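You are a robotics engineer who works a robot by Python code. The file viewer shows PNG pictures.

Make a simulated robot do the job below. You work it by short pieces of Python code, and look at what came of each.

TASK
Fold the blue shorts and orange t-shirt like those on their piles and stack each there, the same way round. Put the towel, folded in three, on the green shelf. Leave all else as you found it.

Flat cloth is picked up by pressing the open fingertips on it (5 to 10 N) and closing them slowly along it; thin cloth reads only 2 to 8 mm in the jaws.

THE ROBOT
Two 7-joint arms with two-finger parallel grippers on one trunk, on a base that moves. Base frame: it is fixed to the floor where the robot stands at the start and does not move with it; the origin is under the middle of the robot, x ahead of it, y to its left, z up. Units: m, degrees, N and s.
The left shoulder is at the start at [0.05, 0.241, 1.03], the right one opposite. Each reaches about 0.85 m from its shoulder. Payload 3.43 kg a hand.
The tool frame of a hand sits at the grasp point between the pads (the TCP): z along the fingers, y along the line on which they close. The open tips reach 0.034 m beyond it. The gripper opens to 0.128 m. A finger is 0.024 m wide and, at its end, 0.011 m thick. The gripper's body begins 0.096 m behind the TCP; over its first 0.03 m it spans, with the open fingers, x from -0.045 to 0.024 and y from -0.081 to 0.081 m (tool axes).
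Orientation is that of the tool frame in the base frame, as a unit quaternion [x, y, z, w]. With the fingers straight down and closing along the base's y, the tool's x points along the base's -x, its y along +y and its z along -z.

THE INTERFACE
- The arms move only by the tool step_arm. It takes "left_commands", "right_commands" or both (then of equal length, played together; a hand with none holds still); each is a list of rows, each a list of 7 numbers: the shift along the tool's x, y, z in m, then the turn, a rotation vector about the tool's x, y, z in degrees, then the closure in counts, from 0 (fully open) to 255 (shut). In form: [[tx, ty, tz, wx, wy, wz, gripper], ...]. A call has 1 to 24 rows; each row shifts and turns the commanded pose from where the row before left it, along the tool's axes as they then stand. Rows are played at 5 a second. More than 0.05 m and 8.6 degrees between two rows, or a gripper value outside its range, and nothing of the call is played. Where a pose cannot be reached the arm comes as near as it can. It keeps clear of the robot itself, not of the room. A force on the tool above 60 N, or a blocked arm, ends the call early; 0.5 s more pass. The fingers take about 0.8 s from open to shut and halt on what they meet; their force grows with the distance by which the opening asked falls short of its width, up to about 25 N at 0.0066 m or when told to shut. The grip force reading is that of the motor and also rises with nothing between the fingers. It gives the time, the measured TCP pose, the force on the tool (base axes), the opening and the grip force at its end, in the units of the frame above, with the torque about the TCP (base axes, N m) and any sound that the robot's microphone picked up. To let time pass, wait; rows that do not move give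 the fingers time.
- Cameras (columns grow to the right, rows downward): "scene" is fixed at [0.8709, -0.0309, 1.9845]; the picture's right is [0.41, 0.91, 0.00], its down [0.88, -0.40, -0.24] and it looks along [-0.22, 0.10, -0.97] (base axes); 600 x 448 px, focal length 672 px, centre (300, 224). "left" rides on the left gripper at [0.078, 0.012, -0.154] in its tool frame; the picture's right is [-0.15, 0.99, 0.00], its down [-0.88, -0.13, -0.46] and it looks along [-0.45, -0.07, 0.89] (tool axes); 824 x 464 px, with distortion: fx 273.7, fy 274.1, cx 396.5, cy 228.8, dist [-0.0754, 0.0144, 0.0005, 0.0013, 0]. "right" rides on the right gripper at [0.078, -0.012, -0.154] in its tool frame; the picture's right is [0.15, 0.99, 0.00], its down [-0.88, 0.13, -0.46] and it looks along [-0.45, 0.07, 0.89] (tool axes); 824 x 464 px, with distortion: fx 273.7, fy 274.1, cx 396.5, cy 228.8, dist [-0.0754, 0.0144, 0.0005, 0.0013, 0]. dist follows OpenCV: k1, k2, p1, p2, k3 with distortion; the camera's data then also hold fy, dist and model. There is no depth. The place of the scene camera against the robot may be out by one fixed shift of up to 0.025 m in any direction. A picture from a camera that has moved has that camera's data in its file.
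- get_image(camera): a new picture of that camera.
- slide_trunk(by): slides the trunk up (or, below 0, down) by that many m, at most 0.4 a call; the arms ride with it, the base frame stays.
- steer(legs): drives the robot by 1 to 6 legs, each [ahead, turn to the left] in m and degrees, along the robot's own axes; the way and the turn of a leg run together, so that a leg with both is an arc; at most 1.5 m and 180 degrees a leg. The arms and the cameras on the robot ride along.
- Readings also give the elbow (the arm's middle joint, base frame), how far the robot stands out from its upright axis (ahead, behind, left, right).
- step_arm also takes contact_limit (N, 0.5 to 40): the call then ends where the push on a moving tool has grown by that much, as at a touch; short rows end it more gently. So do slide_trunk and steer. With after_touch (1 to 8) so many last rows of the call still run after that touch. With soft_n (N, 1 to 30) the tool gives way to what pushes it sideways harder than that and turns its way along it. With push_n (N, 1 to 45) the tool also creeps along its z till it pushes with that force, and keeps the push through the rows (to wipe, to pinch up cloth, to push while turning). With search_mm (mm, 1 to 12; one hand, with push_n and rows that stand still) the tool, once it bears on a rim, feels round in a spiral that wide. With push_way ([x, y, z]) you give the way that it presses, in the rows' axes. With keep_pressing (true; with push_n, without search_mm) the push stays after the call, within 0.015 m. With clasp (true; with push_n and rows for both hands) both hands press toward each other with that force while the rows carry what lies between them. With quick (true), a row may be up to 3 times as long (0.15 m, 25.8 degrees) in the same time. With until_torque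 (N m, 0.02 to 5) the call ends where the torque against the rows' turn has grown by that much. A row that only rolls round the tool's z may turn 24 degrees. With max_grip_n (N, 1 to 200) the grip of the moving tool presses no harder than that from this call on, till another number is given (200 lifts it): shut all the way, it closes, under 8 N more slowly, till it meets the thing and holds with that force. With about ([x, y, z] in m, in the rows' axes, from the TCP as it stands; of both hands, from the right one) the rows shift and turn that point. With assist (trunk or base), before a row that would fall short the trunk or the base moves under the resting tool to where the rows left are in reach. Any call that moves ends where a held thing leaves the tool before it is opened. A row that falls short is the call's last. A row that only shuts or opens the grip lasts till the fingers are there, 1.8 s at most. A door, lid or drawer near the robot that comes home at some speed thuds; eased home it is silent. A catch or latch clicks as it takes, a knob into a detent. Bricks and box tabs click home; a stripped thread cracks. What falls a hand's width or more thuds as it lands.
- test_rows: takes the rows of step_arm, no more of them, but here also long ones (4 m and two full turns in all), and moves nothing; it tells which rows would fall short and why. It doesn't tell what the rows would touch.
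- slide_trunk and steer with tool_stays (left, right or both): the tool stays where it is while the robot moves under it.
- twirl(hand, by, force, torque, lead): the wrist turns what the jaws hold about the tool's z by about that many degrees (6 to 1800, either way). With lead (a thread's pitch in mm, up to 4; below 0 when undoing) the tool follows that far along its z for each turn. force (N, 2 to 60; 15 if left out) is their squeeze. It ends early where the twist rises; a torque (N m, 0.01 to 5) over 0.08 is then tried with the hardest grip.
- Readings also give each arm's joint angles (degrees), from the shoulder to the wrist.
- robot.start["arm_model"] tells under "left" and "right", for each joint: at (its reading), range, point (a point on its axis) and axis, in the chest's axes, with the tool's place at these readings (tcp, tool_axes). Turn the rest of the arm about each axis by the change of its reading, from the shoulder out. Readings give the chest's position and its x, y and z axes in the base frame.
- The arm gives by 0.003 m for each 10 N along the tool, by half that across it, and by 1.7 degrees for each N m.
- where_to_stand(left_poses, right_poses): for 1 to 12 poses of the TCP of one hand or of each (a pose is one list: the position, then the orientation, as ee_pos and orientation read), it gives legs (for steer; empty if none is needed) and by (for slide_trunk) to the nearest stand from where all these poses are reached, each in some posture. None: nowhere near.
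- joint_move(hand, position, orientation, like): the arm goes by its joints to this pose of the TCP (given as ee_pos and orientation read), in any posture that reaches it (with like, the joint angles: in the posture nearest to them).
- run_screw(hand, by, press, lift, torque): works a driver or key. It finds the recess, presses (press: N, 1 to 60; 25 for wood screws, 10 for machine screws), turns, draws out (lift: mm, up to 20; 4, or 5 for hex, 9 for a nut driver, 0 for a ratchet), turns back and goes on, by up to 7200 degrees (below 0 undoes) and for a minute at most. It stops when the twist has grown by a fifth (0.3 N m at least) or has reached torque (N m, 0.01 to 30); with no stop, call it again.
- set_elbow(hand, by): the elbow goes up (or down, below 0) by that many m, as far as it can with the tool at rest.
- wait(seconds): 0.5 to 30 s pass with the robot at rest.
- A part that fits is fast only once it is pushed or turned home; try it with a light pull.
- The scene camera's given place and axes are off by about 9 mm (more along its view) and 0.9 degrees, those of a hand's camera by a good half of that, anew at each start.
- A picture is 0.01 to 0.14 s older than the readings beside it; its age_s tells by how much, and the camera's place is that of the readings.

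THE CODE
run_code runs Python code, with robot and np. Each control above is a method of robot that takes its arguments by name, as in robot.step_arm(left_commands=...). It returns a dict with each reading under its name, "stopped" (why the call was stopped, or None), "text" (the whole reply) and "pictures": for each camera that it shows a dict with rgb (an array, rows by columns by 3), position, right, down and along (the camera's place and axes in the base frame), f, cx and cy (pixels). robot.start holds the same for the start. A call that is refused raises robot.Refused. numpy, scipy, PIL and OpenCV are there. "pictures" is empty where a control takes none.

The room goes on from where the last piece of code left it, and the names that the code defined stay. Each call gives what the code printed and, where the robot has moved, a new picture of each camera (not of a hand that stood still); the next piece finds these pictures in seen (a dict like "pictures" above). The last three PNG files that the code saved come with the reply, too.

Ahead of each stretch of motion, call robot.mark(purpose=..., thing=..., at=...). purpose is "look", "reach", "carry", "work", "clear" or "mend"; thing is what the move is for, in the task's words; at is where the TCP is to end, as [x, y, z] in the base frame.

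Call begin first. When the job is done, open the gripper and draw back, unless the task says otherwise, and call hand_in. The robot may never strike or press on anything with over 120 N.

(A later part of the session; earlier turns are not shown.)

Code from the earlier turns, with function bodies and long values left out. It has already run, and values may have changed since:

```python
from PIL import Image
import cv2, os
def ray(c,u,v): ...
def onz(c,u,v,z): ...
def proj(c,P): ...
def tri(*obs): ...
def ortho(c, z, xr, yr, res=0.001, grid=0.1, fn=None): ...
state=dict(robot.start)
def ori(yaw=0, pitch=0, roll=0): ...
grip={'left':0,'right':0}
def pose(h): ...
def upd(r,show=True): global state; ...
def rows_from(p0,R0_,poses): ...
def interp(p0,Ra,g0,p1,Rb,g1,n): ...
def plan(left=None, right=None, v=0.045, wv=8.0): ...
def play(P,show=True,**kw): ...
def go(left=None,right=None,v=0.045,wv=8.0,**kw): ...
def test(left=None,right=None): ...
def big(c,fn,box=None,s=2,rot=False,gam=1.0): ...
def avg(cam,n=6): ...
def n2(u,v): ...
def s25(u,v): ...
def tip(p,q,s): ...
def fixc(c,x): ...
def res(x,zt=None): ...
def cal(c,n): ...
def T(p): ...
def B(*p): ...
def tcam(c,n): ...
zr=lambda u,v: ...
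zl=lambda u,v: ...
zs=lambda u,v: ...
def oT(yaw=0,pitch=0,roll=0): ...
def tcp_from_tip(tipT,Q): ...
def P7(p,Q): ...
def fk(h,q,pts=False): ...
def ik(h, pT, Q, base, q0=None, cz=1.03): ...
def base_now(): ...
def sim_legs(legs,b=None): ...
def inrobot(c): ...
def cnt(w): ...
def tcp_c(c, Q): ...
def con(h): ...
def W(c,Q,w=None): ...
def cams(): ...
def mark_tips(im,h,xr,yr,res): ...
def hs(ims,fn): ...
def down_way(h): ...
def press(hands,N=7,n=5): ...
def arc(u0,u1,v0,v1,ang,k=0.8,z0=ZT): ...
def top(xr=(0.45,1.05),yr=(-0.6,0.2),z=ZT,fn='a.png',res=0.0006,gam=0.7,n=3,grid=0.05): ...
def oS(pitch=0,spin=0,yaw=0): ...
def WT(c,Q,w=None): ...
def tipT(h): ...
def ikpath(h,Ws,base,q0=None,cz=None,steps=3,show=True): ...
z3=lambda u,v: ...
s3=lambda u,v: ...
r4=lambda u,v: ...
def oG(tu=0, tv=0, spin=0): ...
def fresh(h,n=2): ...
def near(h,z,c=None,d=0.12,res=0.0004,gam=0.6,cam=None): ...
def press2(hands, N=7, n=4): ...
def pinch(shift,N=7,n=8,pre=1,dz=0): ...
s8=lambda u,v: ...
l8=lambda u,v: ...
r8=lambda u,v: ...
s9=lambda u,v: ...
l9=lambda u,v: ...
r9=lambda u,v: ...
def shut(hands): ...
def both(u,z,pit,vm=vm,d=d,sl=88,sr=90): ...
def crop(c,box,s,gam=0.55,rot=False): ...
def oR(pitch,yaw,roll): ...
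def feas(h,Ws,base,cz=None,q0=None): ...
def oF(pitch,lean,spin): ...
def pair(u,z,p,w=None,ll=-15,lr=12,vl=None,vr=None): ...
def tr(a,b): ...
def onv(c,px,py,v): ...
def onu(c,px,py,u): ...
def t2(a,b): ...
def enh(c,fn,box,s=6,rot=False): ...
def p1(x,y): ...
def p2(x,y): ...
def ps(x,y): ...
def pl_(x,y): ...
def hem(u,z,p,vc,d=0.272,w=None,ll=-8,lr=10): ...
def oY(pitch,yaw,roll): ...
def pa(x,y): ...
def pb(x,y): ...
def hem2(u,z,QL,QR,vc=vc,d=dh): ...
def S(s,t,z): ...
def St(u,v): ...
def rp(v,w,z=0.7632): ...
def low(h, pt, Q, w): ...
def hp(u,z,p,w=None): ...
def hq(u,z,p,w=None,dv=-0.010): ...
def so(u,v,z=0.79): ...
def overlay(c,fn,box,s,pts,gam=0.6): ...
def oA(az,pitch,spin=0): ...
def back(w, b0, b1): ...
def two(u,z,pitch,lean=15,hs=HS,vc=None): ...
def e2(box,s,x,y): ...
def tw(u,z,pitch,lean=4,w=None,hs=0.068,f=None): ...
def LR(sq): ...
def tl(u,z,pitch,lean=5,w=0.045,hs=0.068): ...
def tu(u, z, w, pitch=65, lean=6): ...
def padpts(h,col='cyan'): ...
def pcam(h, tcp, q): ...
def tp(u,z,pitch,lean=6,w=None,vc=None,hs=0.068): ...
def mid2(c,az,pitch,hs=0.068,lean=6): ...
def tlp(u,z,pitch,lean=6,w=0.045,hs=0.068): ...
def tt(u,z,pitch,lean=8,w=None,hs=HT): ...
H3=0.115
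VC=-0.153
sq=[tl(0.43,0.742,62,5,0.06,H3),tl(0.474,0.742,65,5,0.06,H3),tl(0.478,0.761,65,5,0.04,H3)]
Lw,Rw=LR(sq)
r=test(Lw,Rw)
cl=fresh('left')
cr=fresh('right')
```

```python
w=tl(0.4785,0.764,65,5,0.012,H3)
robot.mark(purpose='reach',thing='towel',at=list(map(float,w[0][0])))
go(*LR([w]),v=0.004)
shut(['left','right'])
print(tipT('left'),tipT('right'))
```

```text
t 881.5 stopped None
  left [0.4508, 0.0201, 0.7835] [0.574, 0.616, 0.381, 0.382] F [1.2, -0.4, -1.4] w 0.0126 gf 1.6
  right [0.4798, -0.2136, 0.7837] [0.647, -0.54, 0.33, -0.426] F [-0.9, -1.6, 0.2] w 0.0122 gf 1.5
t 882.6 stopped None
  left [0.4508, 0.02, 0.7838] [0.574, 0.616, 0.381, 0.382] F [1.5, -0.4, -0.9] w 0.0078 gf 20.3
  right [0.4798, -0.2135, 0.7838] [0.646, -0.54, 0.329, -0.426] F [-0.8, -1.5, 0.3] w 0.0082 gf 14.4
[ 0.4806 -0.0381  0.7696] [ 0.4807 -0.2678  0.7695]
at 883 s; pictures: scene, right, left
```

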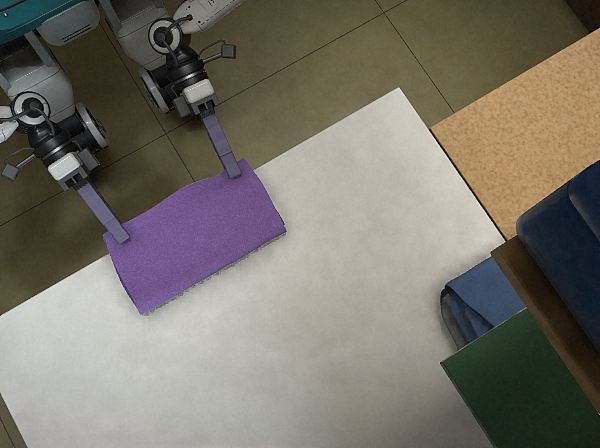

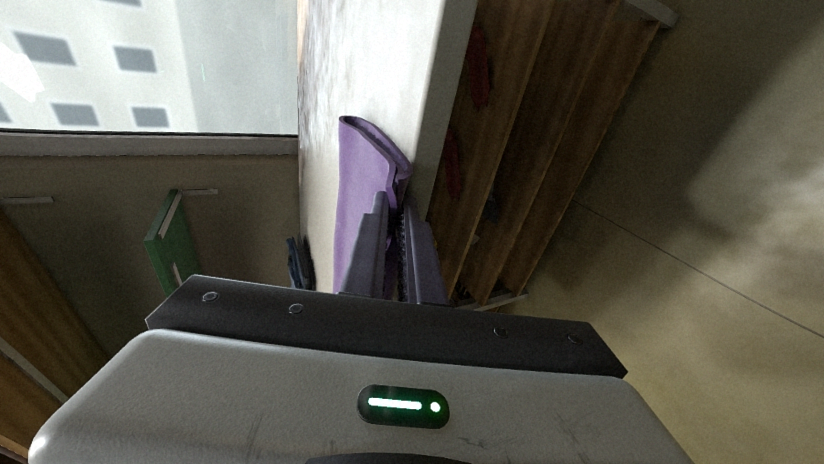

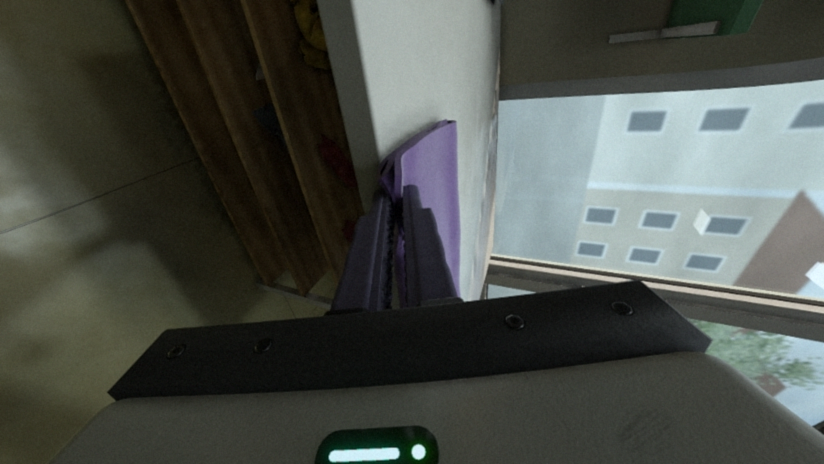

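```python
sq=[tt(0.484,0.795,62,5,None,H3),tt(0.50,0.85,60,5,None,H3),tt(0.52,0.93,60,5,None,H3)]
sq2=[tt(0.54,1.10,64,5,None,H3),tt(0.54,1.28,68,5,None,H3)]
r=test(*LR(sq+sq2))
print(state.get('chest'),[k for k in state.keys()])
```

```text
every row is in reach
None ['stopped', 'text', 't', 'left_ee_pos', 'left_orientation', 'left_wrist_force', 'left_moment', 'left_grip_width', 'left_finger_force', 'left_joint angles', 'left_elbow', 'right_ee_pos', 'right_orientation', 'right_wrist_force', 'right_moment', 'right_grip_width', 'right_finger_force', 'right_joint angles', 'right_elbow', 'trunk travel left (down, up)', 'robot x, y, heading', 'stands out', 'chest position', 'chest axes', 'pictures', 'arm_model', "left joints allow a turn about the tool's z of", "right joints allow a turn about the tool's z of", 'left_mean force', 'right_mean force', 'stopped in row 18 (right hand)', 'stopped in row 8 (left hand)']
at 883 s; pictures: scene
```

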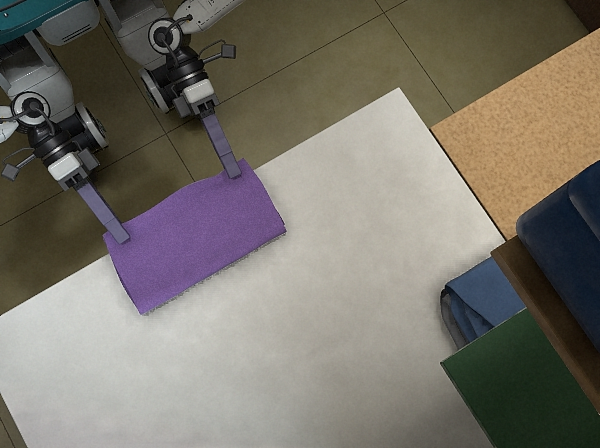

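```python
robot.mark(purpose='carry',thing='towel',at=list(map(float,sq[-1][0][0])))
go(*LR(sq),v=[0.012,0.02,0.025])
print(state['chest position'],state['trunk travel left (down, up)'],state['stands out'])
```

```text
t 885.1 stopped None
  left [0.4914, 0.0257, 0.9468] [0.591, 0.634, 0.347, 0.358] F [0.3, -0.5, -1.8] w 0.0075 gf 20.0
  right [0.5198, -0.209, 0.9467] [0.664, -0.555, 0.303, -0.4] F [-1.4, -2.7, 0.9] w 0.0082 gf 13.9
[0.013, -0.1544, 1.1919] [-0.363, 0.038] [0.54, 0.28, 0.5, 0.5]
at 885 s; pictures: scene, right, left
```

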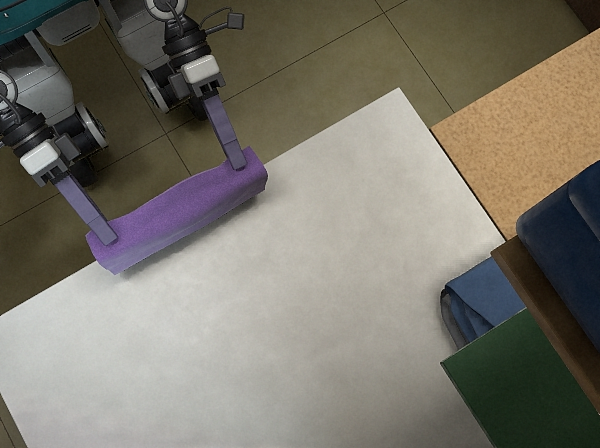

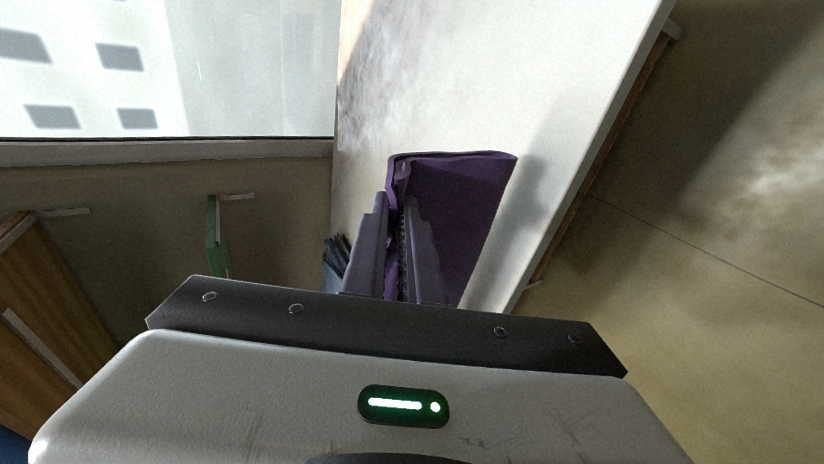

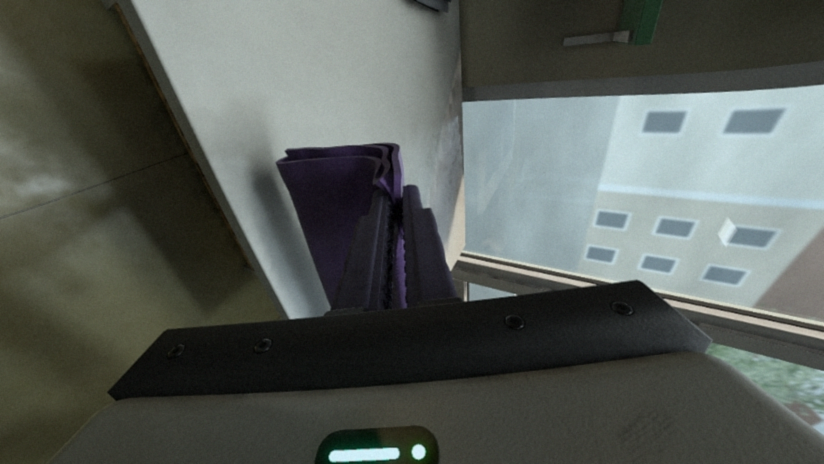

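```python
cl=fresh('left',3);cr=fresh('right',3)
big(cl,'l.png',box=(250,110,480,330),s=4,gam=0.55);big(cr,'r.png',box=(330,110,560,330),s=4,gam=0.6)
b0=base_now();b1=(0.28,0.26,0.0)
VC0=VC
VC=0.26
S=[tt(0.82,1.29,68,5,None,H3),tt(1.0,1.285,70,5,None,H3),tt(1.10,1.27,70,5,None,H3),tt(1.11,1.24,70,5,None,H3),tt(1.05,1.17,68,5,None,H3),tt(0.99,1.131,65,5,None,H3),tt(0.9,1.13,65,5,None,H3)]
VC=VC0
Lw,Rw=LR(sq2)
Lw=Lw+[back(s[0],b0,b1) for s in S];Rw=Rw+[back(s[1],b0,b1) for s in S]
r=test(Lw,Rw)
q=ikpath('left',[s[0] for s in S],b1,np.array(state['left_joint angles']))
q=ikpath('right',[s[1] for s in S],b1,np.array(state['right_joint angles']))
```

```text
every row is in reach
left [0.789 0.378 1.303] [109.  38. -68. 123.  55. -95. -16.] 0.0 0.0 [0.57 0.68 1.28] [0.57 0.4  1.39]
left [0.968 0.378 1.297] [103.  29. -75.  88.  44. -70. -32.] 0.0 0.0 [0.6  0.63 1.26] [0.75 0.4  1.38]
left [1.068 0.378 1.282] [101.  17. -75.  57.  46. -54. -45.] 0.0 0.0 [0.63 0.57 1.26] [0.85 0.4  1.36]
left [1.078 0.378 1.252] [ 98.  17. -76.  57.  44. -52. -43.] 0.0 0.0 [0.63 0.57 1.24] [0.86 0.4  1.33]
left [1.019 0.378 1.183] [ 91.  27. -78.  82.  35. -59. -29.] 0.0 0.0 [0.61 0.63 1.2 ] [0.8  0.4  1.27]
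left [0.959 0.378 1.145] [ 89.  33. -79.  98.  33. -67. -22.] 0.0 0.0 [0.6  0.66 1.19] [0.75 0.4  1.24]
left [0.869 0.378 1.144] [ 89.  40. -79. 119.  32. -79. -14.] 0.0 0.0 [0.58 0.68 1.19] [0.66 0.4  1.24]
right [0.789 0.142 1.303] [111.  39. -70. 122.  55. -93. -16.] 0.0 0.0 [ 0.56 -0.16  1.29] [0.57 0.12 1.39]
right [0.968 0.142 1.297] [105.  29. -76.  88.  45. -69. -31.] 0.0 0.0 [ 0.6  -0.12  1.27] [0.75 0.12 1.38]
right [1.068 0.142 1.282] [102.  17. -77.  57.  47. -54. -44.] 0.0 0.0 [ 0.62 -0.05  1.26] [0.85 0.12 1.36]
right [1.078 0.142 1.252] [ 99.  17. -78.  57.  45. -51. -42.] 0.0 0.0 [ 0.63 -0.05  1.24] [0.86 0.12 1.33]
right [1.019 0.142 1.183] [ 93.  27. -80.  82.  36. -59. -28.] 0.0 0.0 [ 0.61 -0.11  1.21] [0.8  0.12 1.27]
right [0.959 0.142 1.145] [ 90.  34. -81.  98.  34. -66. -21.] 0.0 0.0 [ 0.6  -0.14  1.2 ] [0.75 0.12 1.24]
right [0.869 0.142 1.144] [ 90.  40. -80. 119.  33. -79. -13.] 0.0 0.0 [ 0.58 -0.17  1.2 ] [0.66 0.12 1.24]
at 889 s; pictures: scene, l.png, r.png
```

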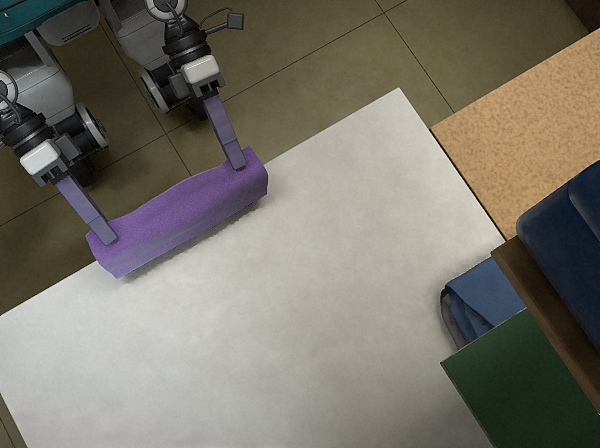

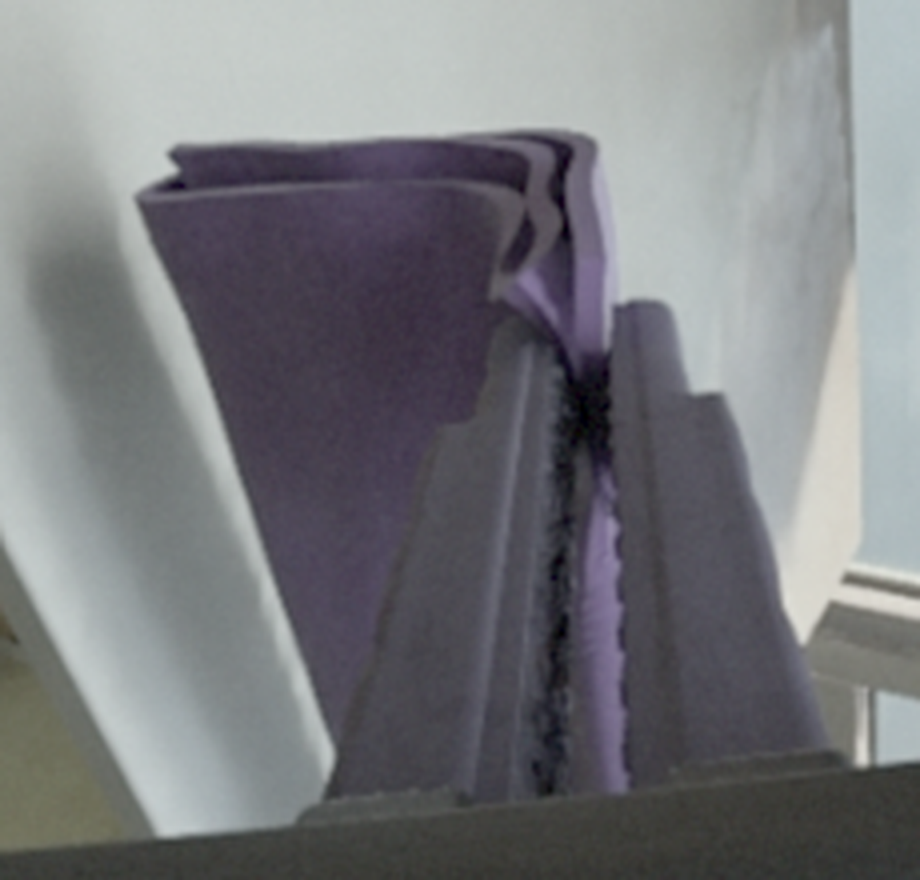

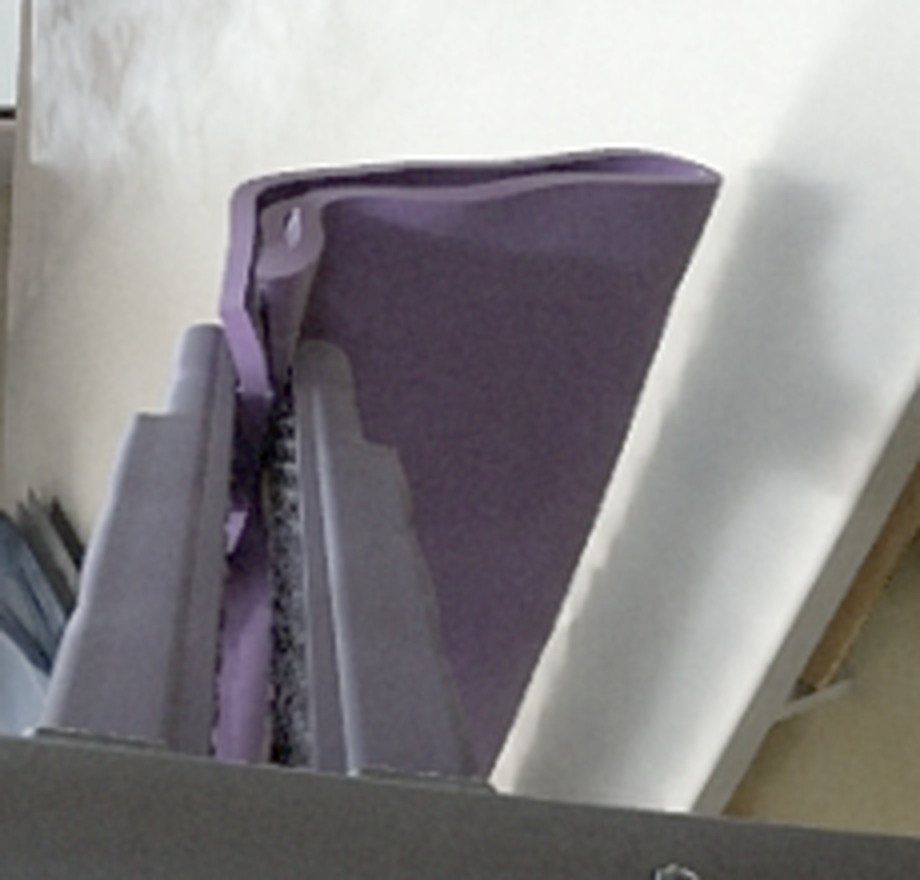

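```python
cs=tcam(avg('scene',4),'scene')
big(cs,'a.png',box=(60,130,300,300),s=4,gam=0.7)
print(tri((cs,268,194),(cl,250+175/4,110+150/4)))
print(tri((cs,117,277),(cr,330+718/4,110+178/4)))
print(tri((cs,267,178),(cl,250+590/4,110+135/4)))
print(tri((cs,99,262),(cr,330+238/4,110+190/4)))
print(tipT('left'),tipT('right'))
for legs in ([[0.05,66],[0.325,0],[0.09,-66.4]],[[0.05,66],[0.37,0],[0.09,-66.4]]):
    print(sim_legs(legs))
```

```text
(array([ 0.5441, -0.0046,  0.8008]), [0.0017, 0.0017])
(array([ 0.5332, -0.3054,  0.7899]), [0.0004, 0.0004])
(array([ 0.551 , -0.0045,  0.9134]), [0.0028, 0.0028])
(array([ 0.5359, -0.3006,  0.9243]), [0.0021, 0.0021])
[ 0.5201 -0.0378  0.9297] [ 0.5196 -0.2681  0.9298]
[0.236 0.214 0.   ]
[0.254 0.256 0.   ]
at 889 s; pictures: a.png
```

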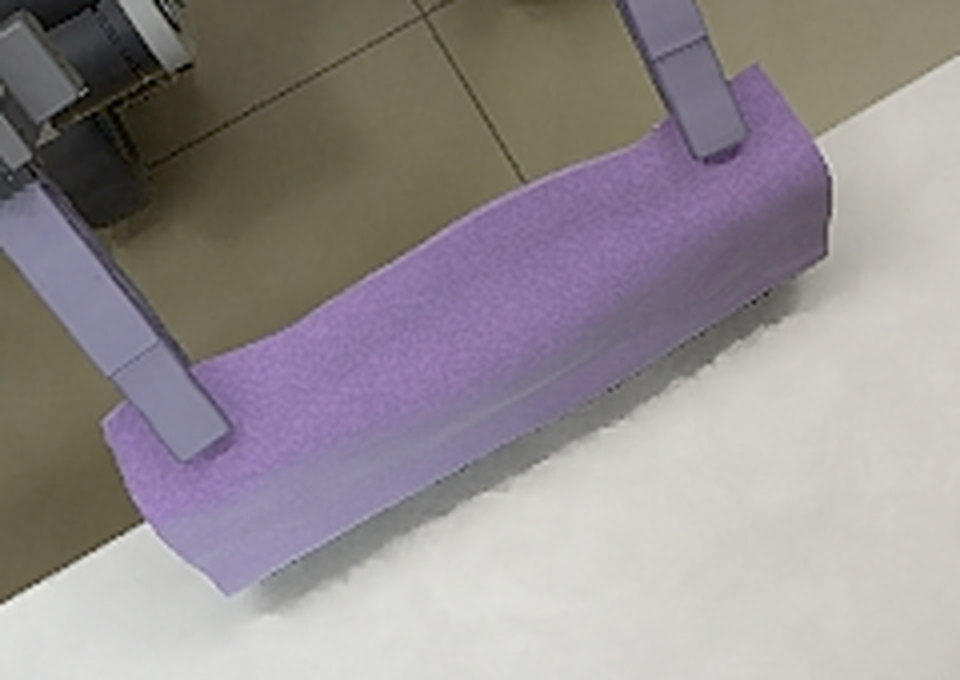

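```python
sq2=[tt(0.54,1.10,64,5,None,H3),tt(0.55,1.285,68,5,None,H3)]
legs=[[0.02,72],[0.38,0],[0.04,-72.4]]
print(sim_legs(legs))
robot.mark(purpose='carry',thing='towel',at=list(map(float,B(0.70,0.375,1.30))))
r=go(*LR(sq2),v=0.03)
if not r['stopped'] and min(state['left_grip_width'],state['right_grip_width'])>0.006:
    r=upd(robot.steer(legs=legs));print(r['text'][:300]);print(base_now())
```

```text
[0.155 0.239 0.   ]
t 891.9 stopped None
  left [0.5172, 0.0273, 1.2974] [0.568, 0.604, 0.395, 0.396] F [-0.5, -0.9, -1.9] w 0.0075 gf 19.5
  right [0.5478, -0.2059, 1.2975] [0.637, -0.531, 0.34, -0.443] F [-1.6, -3.8, -2.0] w 0.0082 gf 14.5
t 900.8 stopped None
  left [0.6214, 0.4498, 1.2973] [0.563, 0.605, 0.397, 0.399] F [0.5, -0.6, -1.1] w 0.0075 gf 19.5
  right [0.6532, 0.2169, 1.2978] [0.638, -0.529, 0.344, -0.442] F [-2.4, -4.3, -1.4] w 0.0082 gf 14.3
t: 900.8
left_ee_pos: [0.6214, 0.4498, 1.2973]
left_orientation: [0.563, 0.605, 0.397, 0.399]
left_wrist_force: [0.5, -0.6, -1.1]
left_moment: [0.1, -0.18, -0.12]
left_grip_width: 0.0075
left_finger_force: 19.5
left_joint angles: [110.4, 39.3, -71.7, 121.1, 53.5, -90.2, -16.2]
left_elbow: [0.343, 0.
(np.float64(0.15), np.float64(0.251), 0.8)
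at 901 s; pictures: scene, right, left
```

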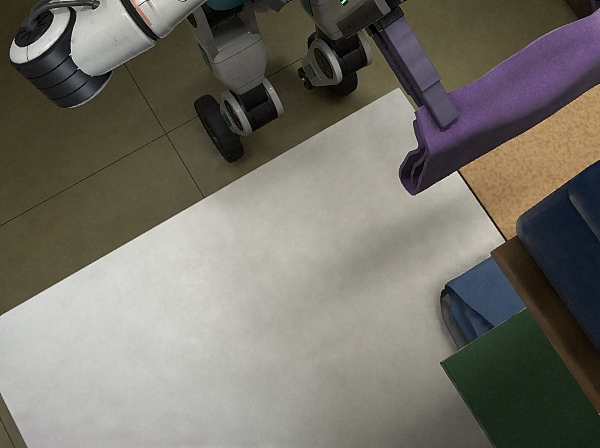

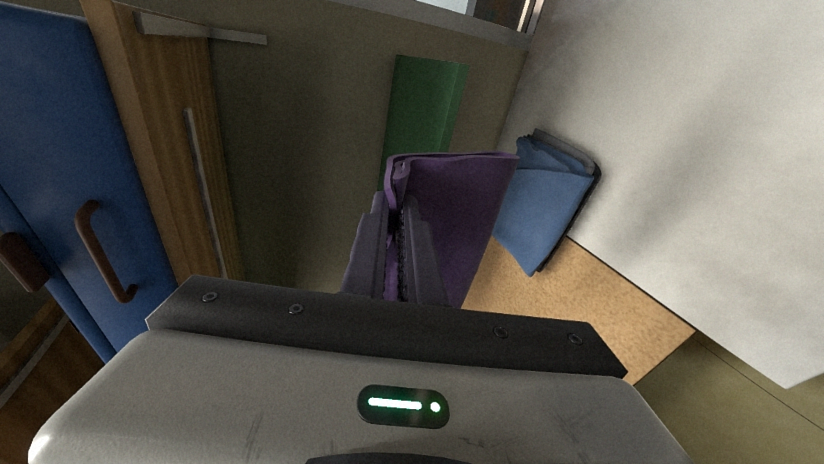

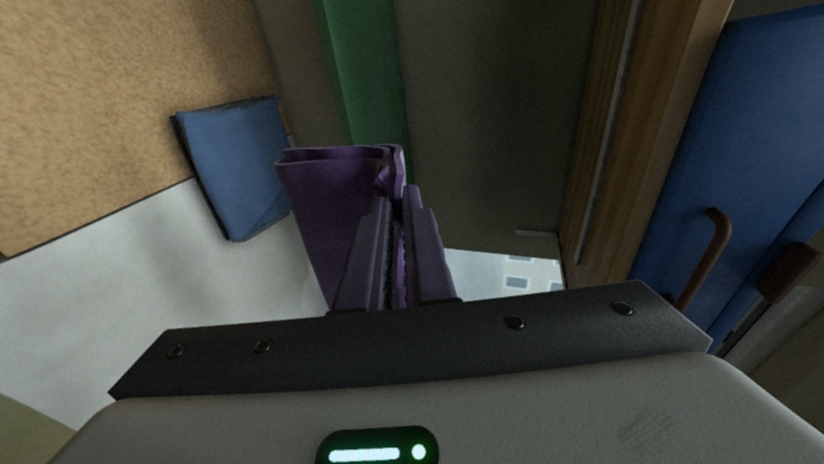

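```python
cl=fresh('left',4);cr=fresh('right',4);cs=tcam(avg('scene',4),'scene')
def drawl(c,lines,fn,s=1.8,gam=0.55):
    im=Image.fromarray((255*(c['rgb']/255.)**gam).astype(np.uint8)).resize((int(c['rgb'].shape[1]*s),int(c['rgb'].shape[0]*s)),Image.LANCZOS)
    a=np.array(im)
    for (p0,p1,col) in lines:
        for t in np.linspace(0,1,40):
            p=np.array(p0)*(1-t)+np.array(p1)*t
            q=np.array(proj(c,p)).ravel()
            if 0<=q[0]<c['rgb'].shape[1] and 0<=q[1]<c['rgb'].shape[0]: cv2.circle(a,(int(q[0]*s),int(q[1]*s)),1,col,-1)
    Image.fromarray(a).save(fn)
Ls=[((0.922,0.027,1.115),(0.922,0.8,1.115),(255,0,0)),((1.165,0.027,1.115),(1.165,0.8,1.115),(255,0,0)),((0.922,0.027,1.115),(1.165,0.027,1.115),(255,0,0)),
    ((0.845,0.02,1.47),(0.845,0.8,1.47),(0,255,255)),((1.165,0.02,1.47),(1.165,0.8,1.47),(0,255,255)),((0.845,0.02,1.50),(0.845,0.8,1.50),(255,255,0))]
drawl(cl,Ls,'l.png');drawl(cr,Ls,'r.png')
print(cl['position'],cr['position'],tipT('left'),tipT('right'))
```

```text
[0.5419319  0.45852271 1.35679482] [0.53501029 0.04011133 1.36079217] [0.7034 0.3674 1.2848] [0.7063 0.1382 1.2851]
at 901 s; pictures: l.png, r.png
```

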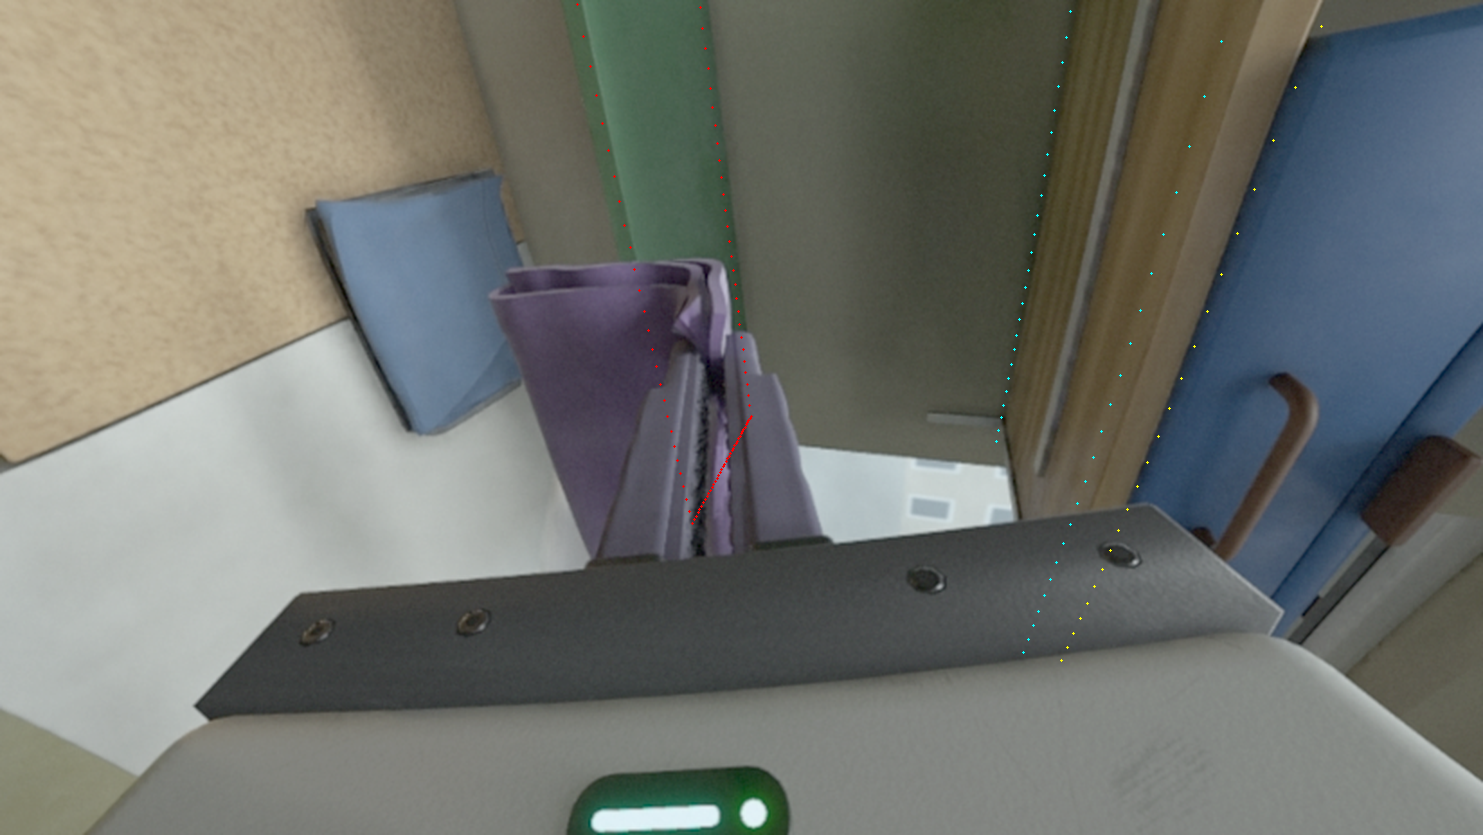

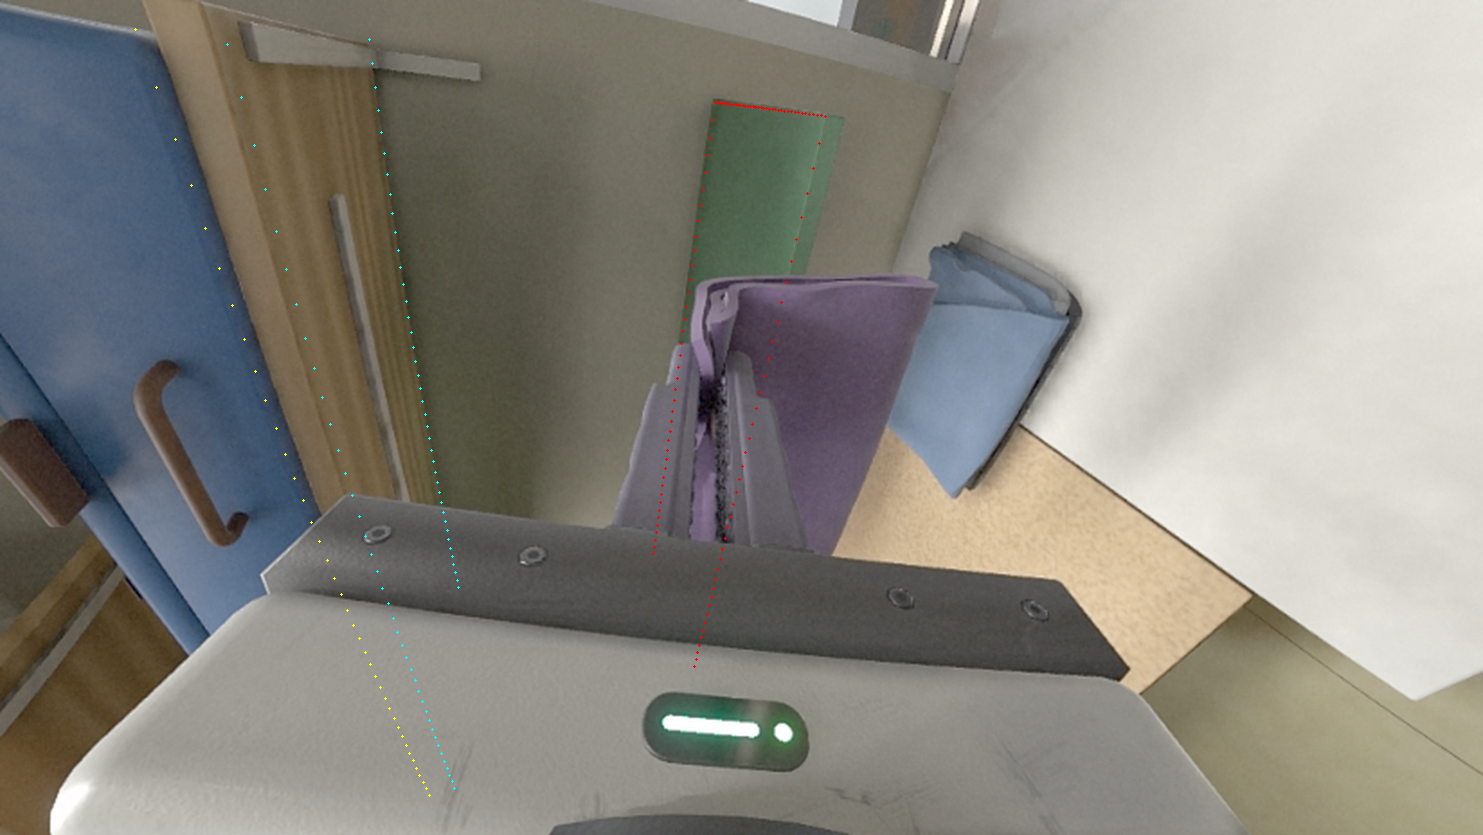

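```python
VC=0.253
robot.mark(purpose='carry',thing='towel',at=list(map(float,tt(1.10,1.27,70,5,None,H3)[0][0])))
r=upd(robot.steer(legs=[[0.12,-0.8]]));print(base_now())
S1=[tt(0.98,1.28,70,5,None,H3),tt(1.07,1.275,70,5,None,H3),tt(1.10,1.268,70,5,None,H3)]
S2=[tt(1.103,1.250,70,5,None,H3),tt(1.085,1.230,70,5,None,H3),tt(1.05,1.203,69,5,None,H3),tt(1.015,1.168,67,5,None,H3),tt(0.992,1.138,65,5,None,H3)]
if not r['stopped']:
    t=test(*LR(S1+S2))
    if 'every row is in reach' in t['text']:
        go(*LR(S1),v=[0.025,0.02,0.01])
print(tipT('left'),tipT('right'))
```

```text
t 902.8 stopped None
  left [0.7421, 0.4567, 1.2967] [0.569, 0.6, 0.393, 0.402] F [-0.4, 0.5, -1.9] w 0.0075 gf 19.4
  right [0.7702, 0.2234, 1.2972] [0.634, -0.534, 0.347, -0.439] F [-2.2, -2.5, 0.8] w 0.0082 gf 13.8
(np.float64(0.267), np.float64(0.244), -0.1)
every row is in reach
t 906.6 stopped None
  left [1.0139, 0.4996, 1.28] [0.561, 0.597, 0.406, 0.405] F [0.2, -0.4, -1.3] w 0.0075 gf 19.5
  right [1.0426, 0.2646, 1.2794] [0.628, -0.522, 0.354, -0.455] F [-2.6, -3.4, 0.8] w 0.0082 gf 13.4
[1.0993 0.3687 1.2684] [1.0991 0.1378 1.268 ]
at 907 s; pictures: scene, right, left
```

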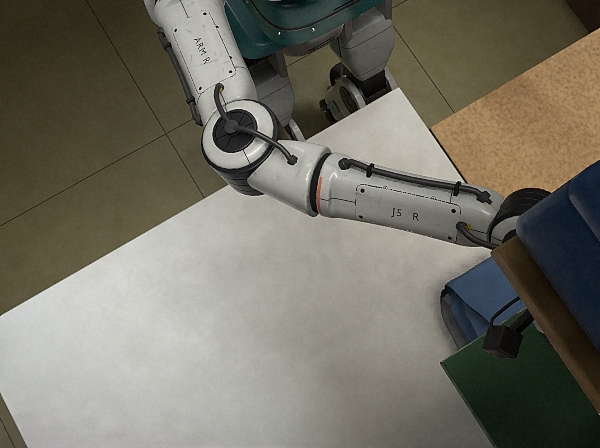

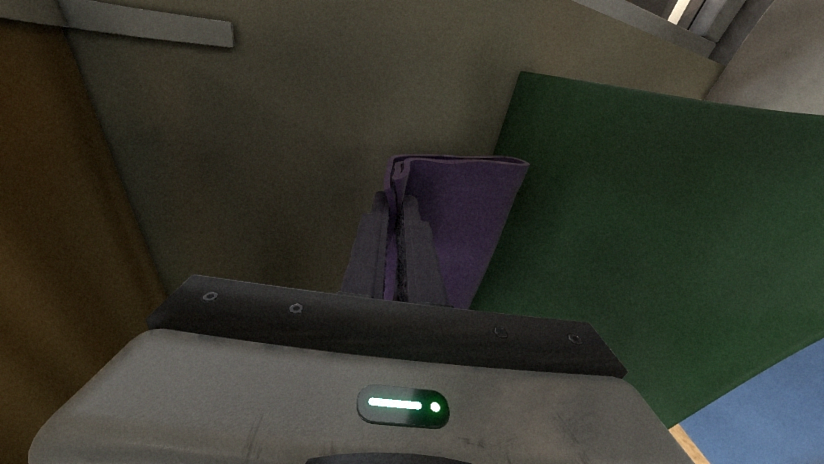

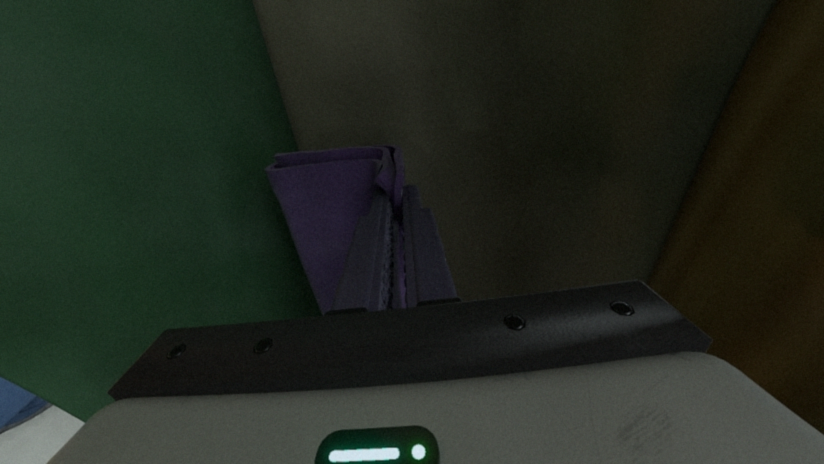

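```python
cr0,cl0=cr,cl
cl=fresh('left',5);cr=fresh('right',5)
drawl(cl,Ls,'l.png',gam=0.45);drawl(cr,Ls,'r.png',gam=0.45)
print(tri((cr0,714/1.8,99/1.8),(cr,521,71)))
print('front edge at z=1.115',[onz(cr,*p,1.115) for p in [(668,427),(820,339)]],[onz(cl,*p,1.115) for p in [(2,376),(84,421)]])
print('back edge at z=1.115',[onz(cr,*p,1.115) for p in [(521,71),(497,148)]],[onz(cl,*p,1.115) for p in [(253,2),(297,145)]])
print('corner',onv(cr,529,164,0.253-0.152),onv(cl,268,160,0.253+0.149))
```

```text
(array([1.1878, 0.024 , 1.1088]), [0.0006, 0.0006])
front edge at z=1.115 [array([0.92560414, 0.21102405, 1.115     ]), array([0.9241124 , 0.11349419, 1.115     ])] [array([0.92578685, 0.36387367, 1.115     ]), array([0.92551684, 0.31313925, 1.115     ])]
back edge at z=1.115 [array([1.18057835, 0.02498315, 1.115     ]), array([1.17899332, 0.10545298, 1.115     ])] [array([1.18779012, 0.53091135, 1.115     ]), array([1.18677478, 0.39525881, 1.115     ])]
corner [1.114 0.101 1.129] [1.117 0.402 1.138]
at 907 s; pictures: l.png, r.png
```

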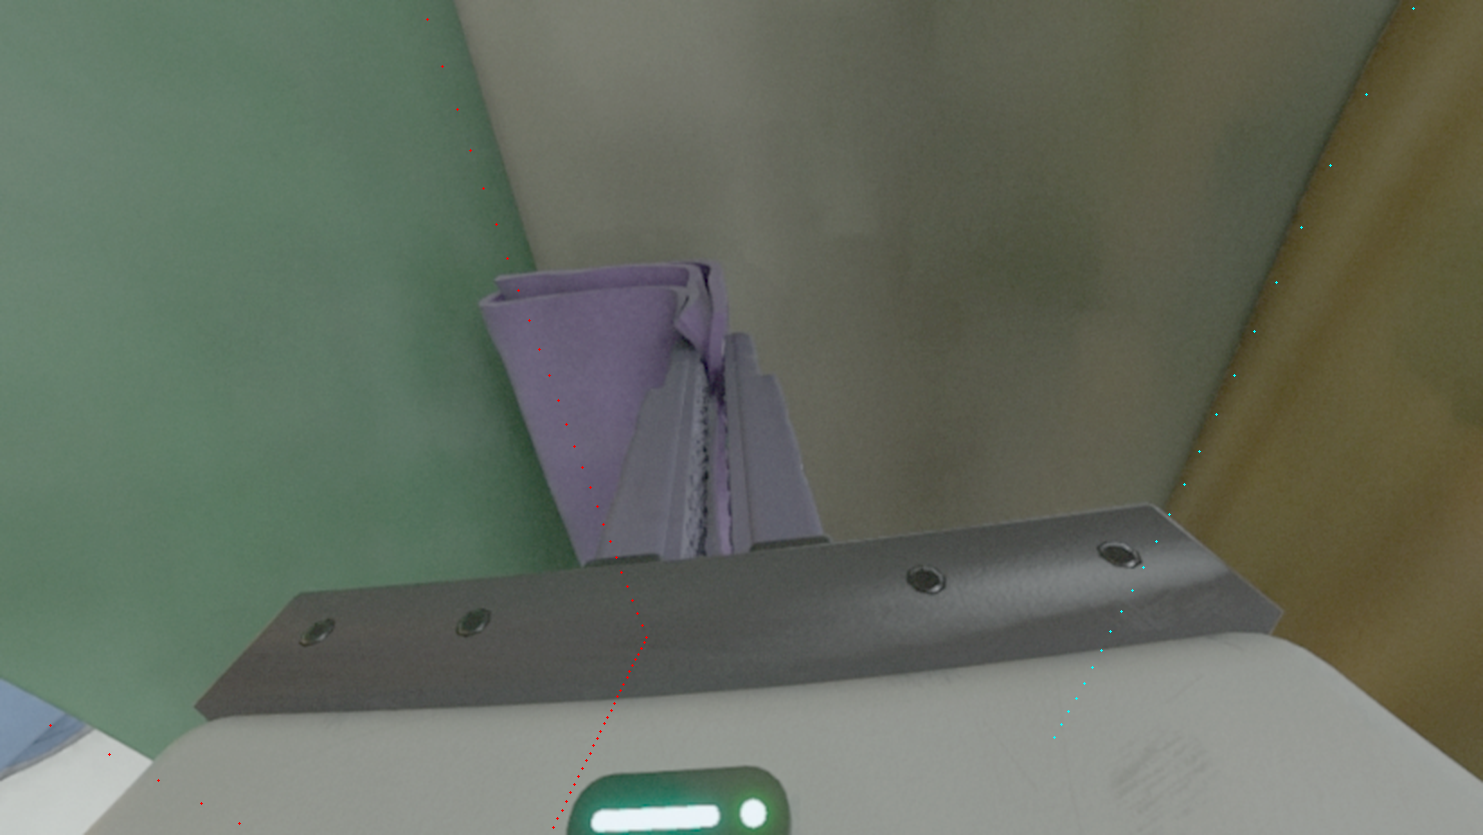

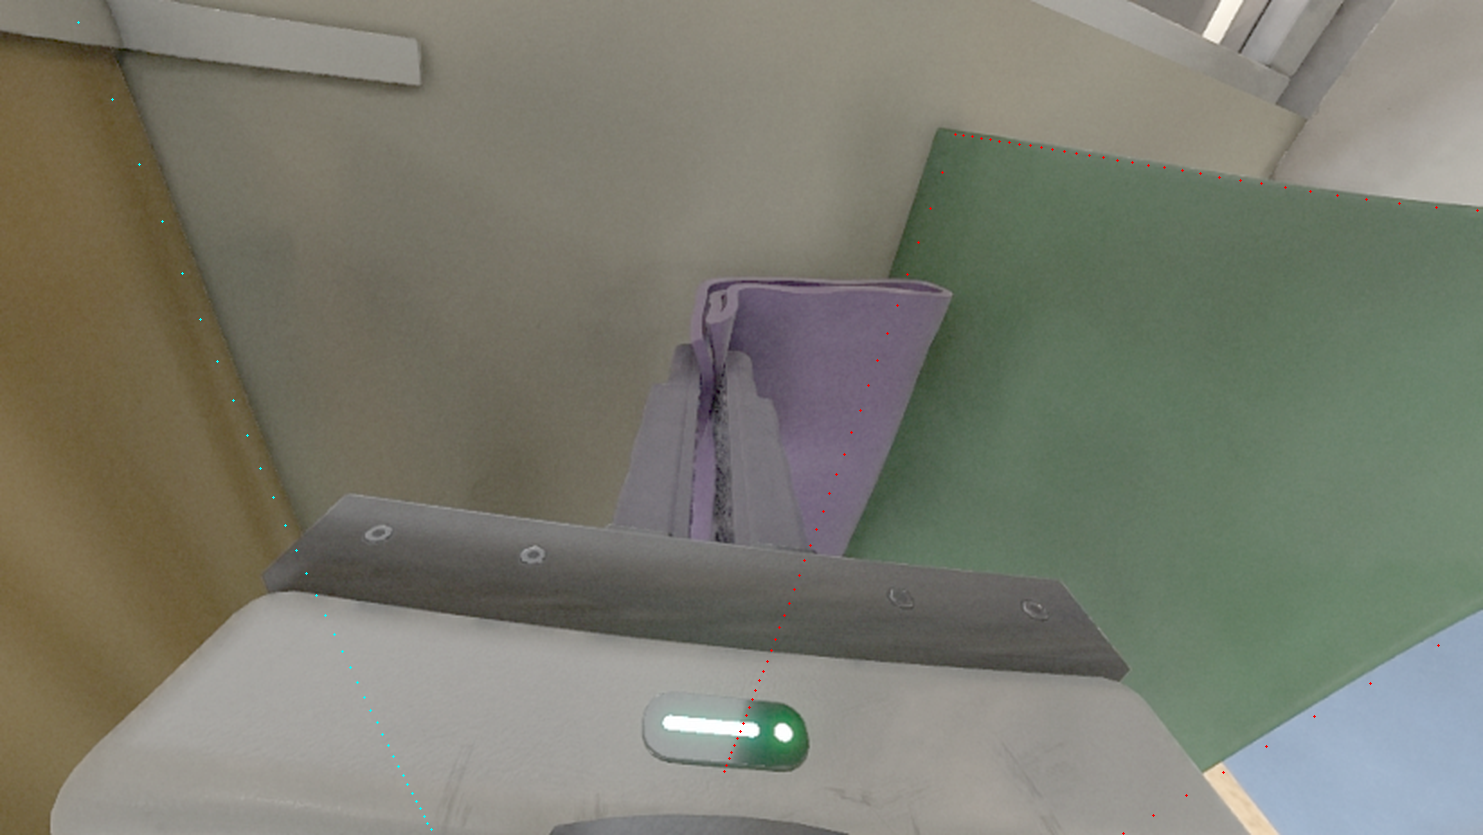

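```python
S2=[tt(1.116,1.258,70,5,None,H3),tt(1.107,1.243,70,5,None,H3),tt(1.085,1.223,70,5,None,H3),tt(1.05,1.196,69,5,None,H3),tt(1.018,1.165,67,5,None,H3),tt(0.997,1.139,66,5,None,H3)]
t=test(*LR(S2))
if 'every row is in reach' in t['text']:
    robot.mark(purpose='carry',thing='towel',at=list(map(float,S2[-1][0][0])))
    go(*LR(S2),v=[0.01,0.009,0.011,0.012,0.012,0.009])
print(tipT('left'),tipT('right'))
cl=fresh('left',4);cr=fresh('right',4)
big(cl,'l.png',box=(150,0,650,340),s=2.5,gam=0.45);big(cr,'r.png',box=(150,0,650,340),s=2.5,gam=0.45)
```

```text
every row is in reach
t 912.1 stopped None
  left [0.9137, 0.4868, 1.1532] [0.573, 0.611, 0.384, 0.388] F [-0.9, 0.1, -0.3] w 0.0075 gf 19.5
  right [0.9403, 0.2532, 1.1538] [0.645, -0.538, 0.332, -0.43] F [-0.4, -5.1, 0.3] w 0.0082 gf 13.3
[0.9974 0.3682 1.1395] [0.9951 0.139  1.1399]
at 912 s; pictures: scene, right, left, l.png, r.png
```

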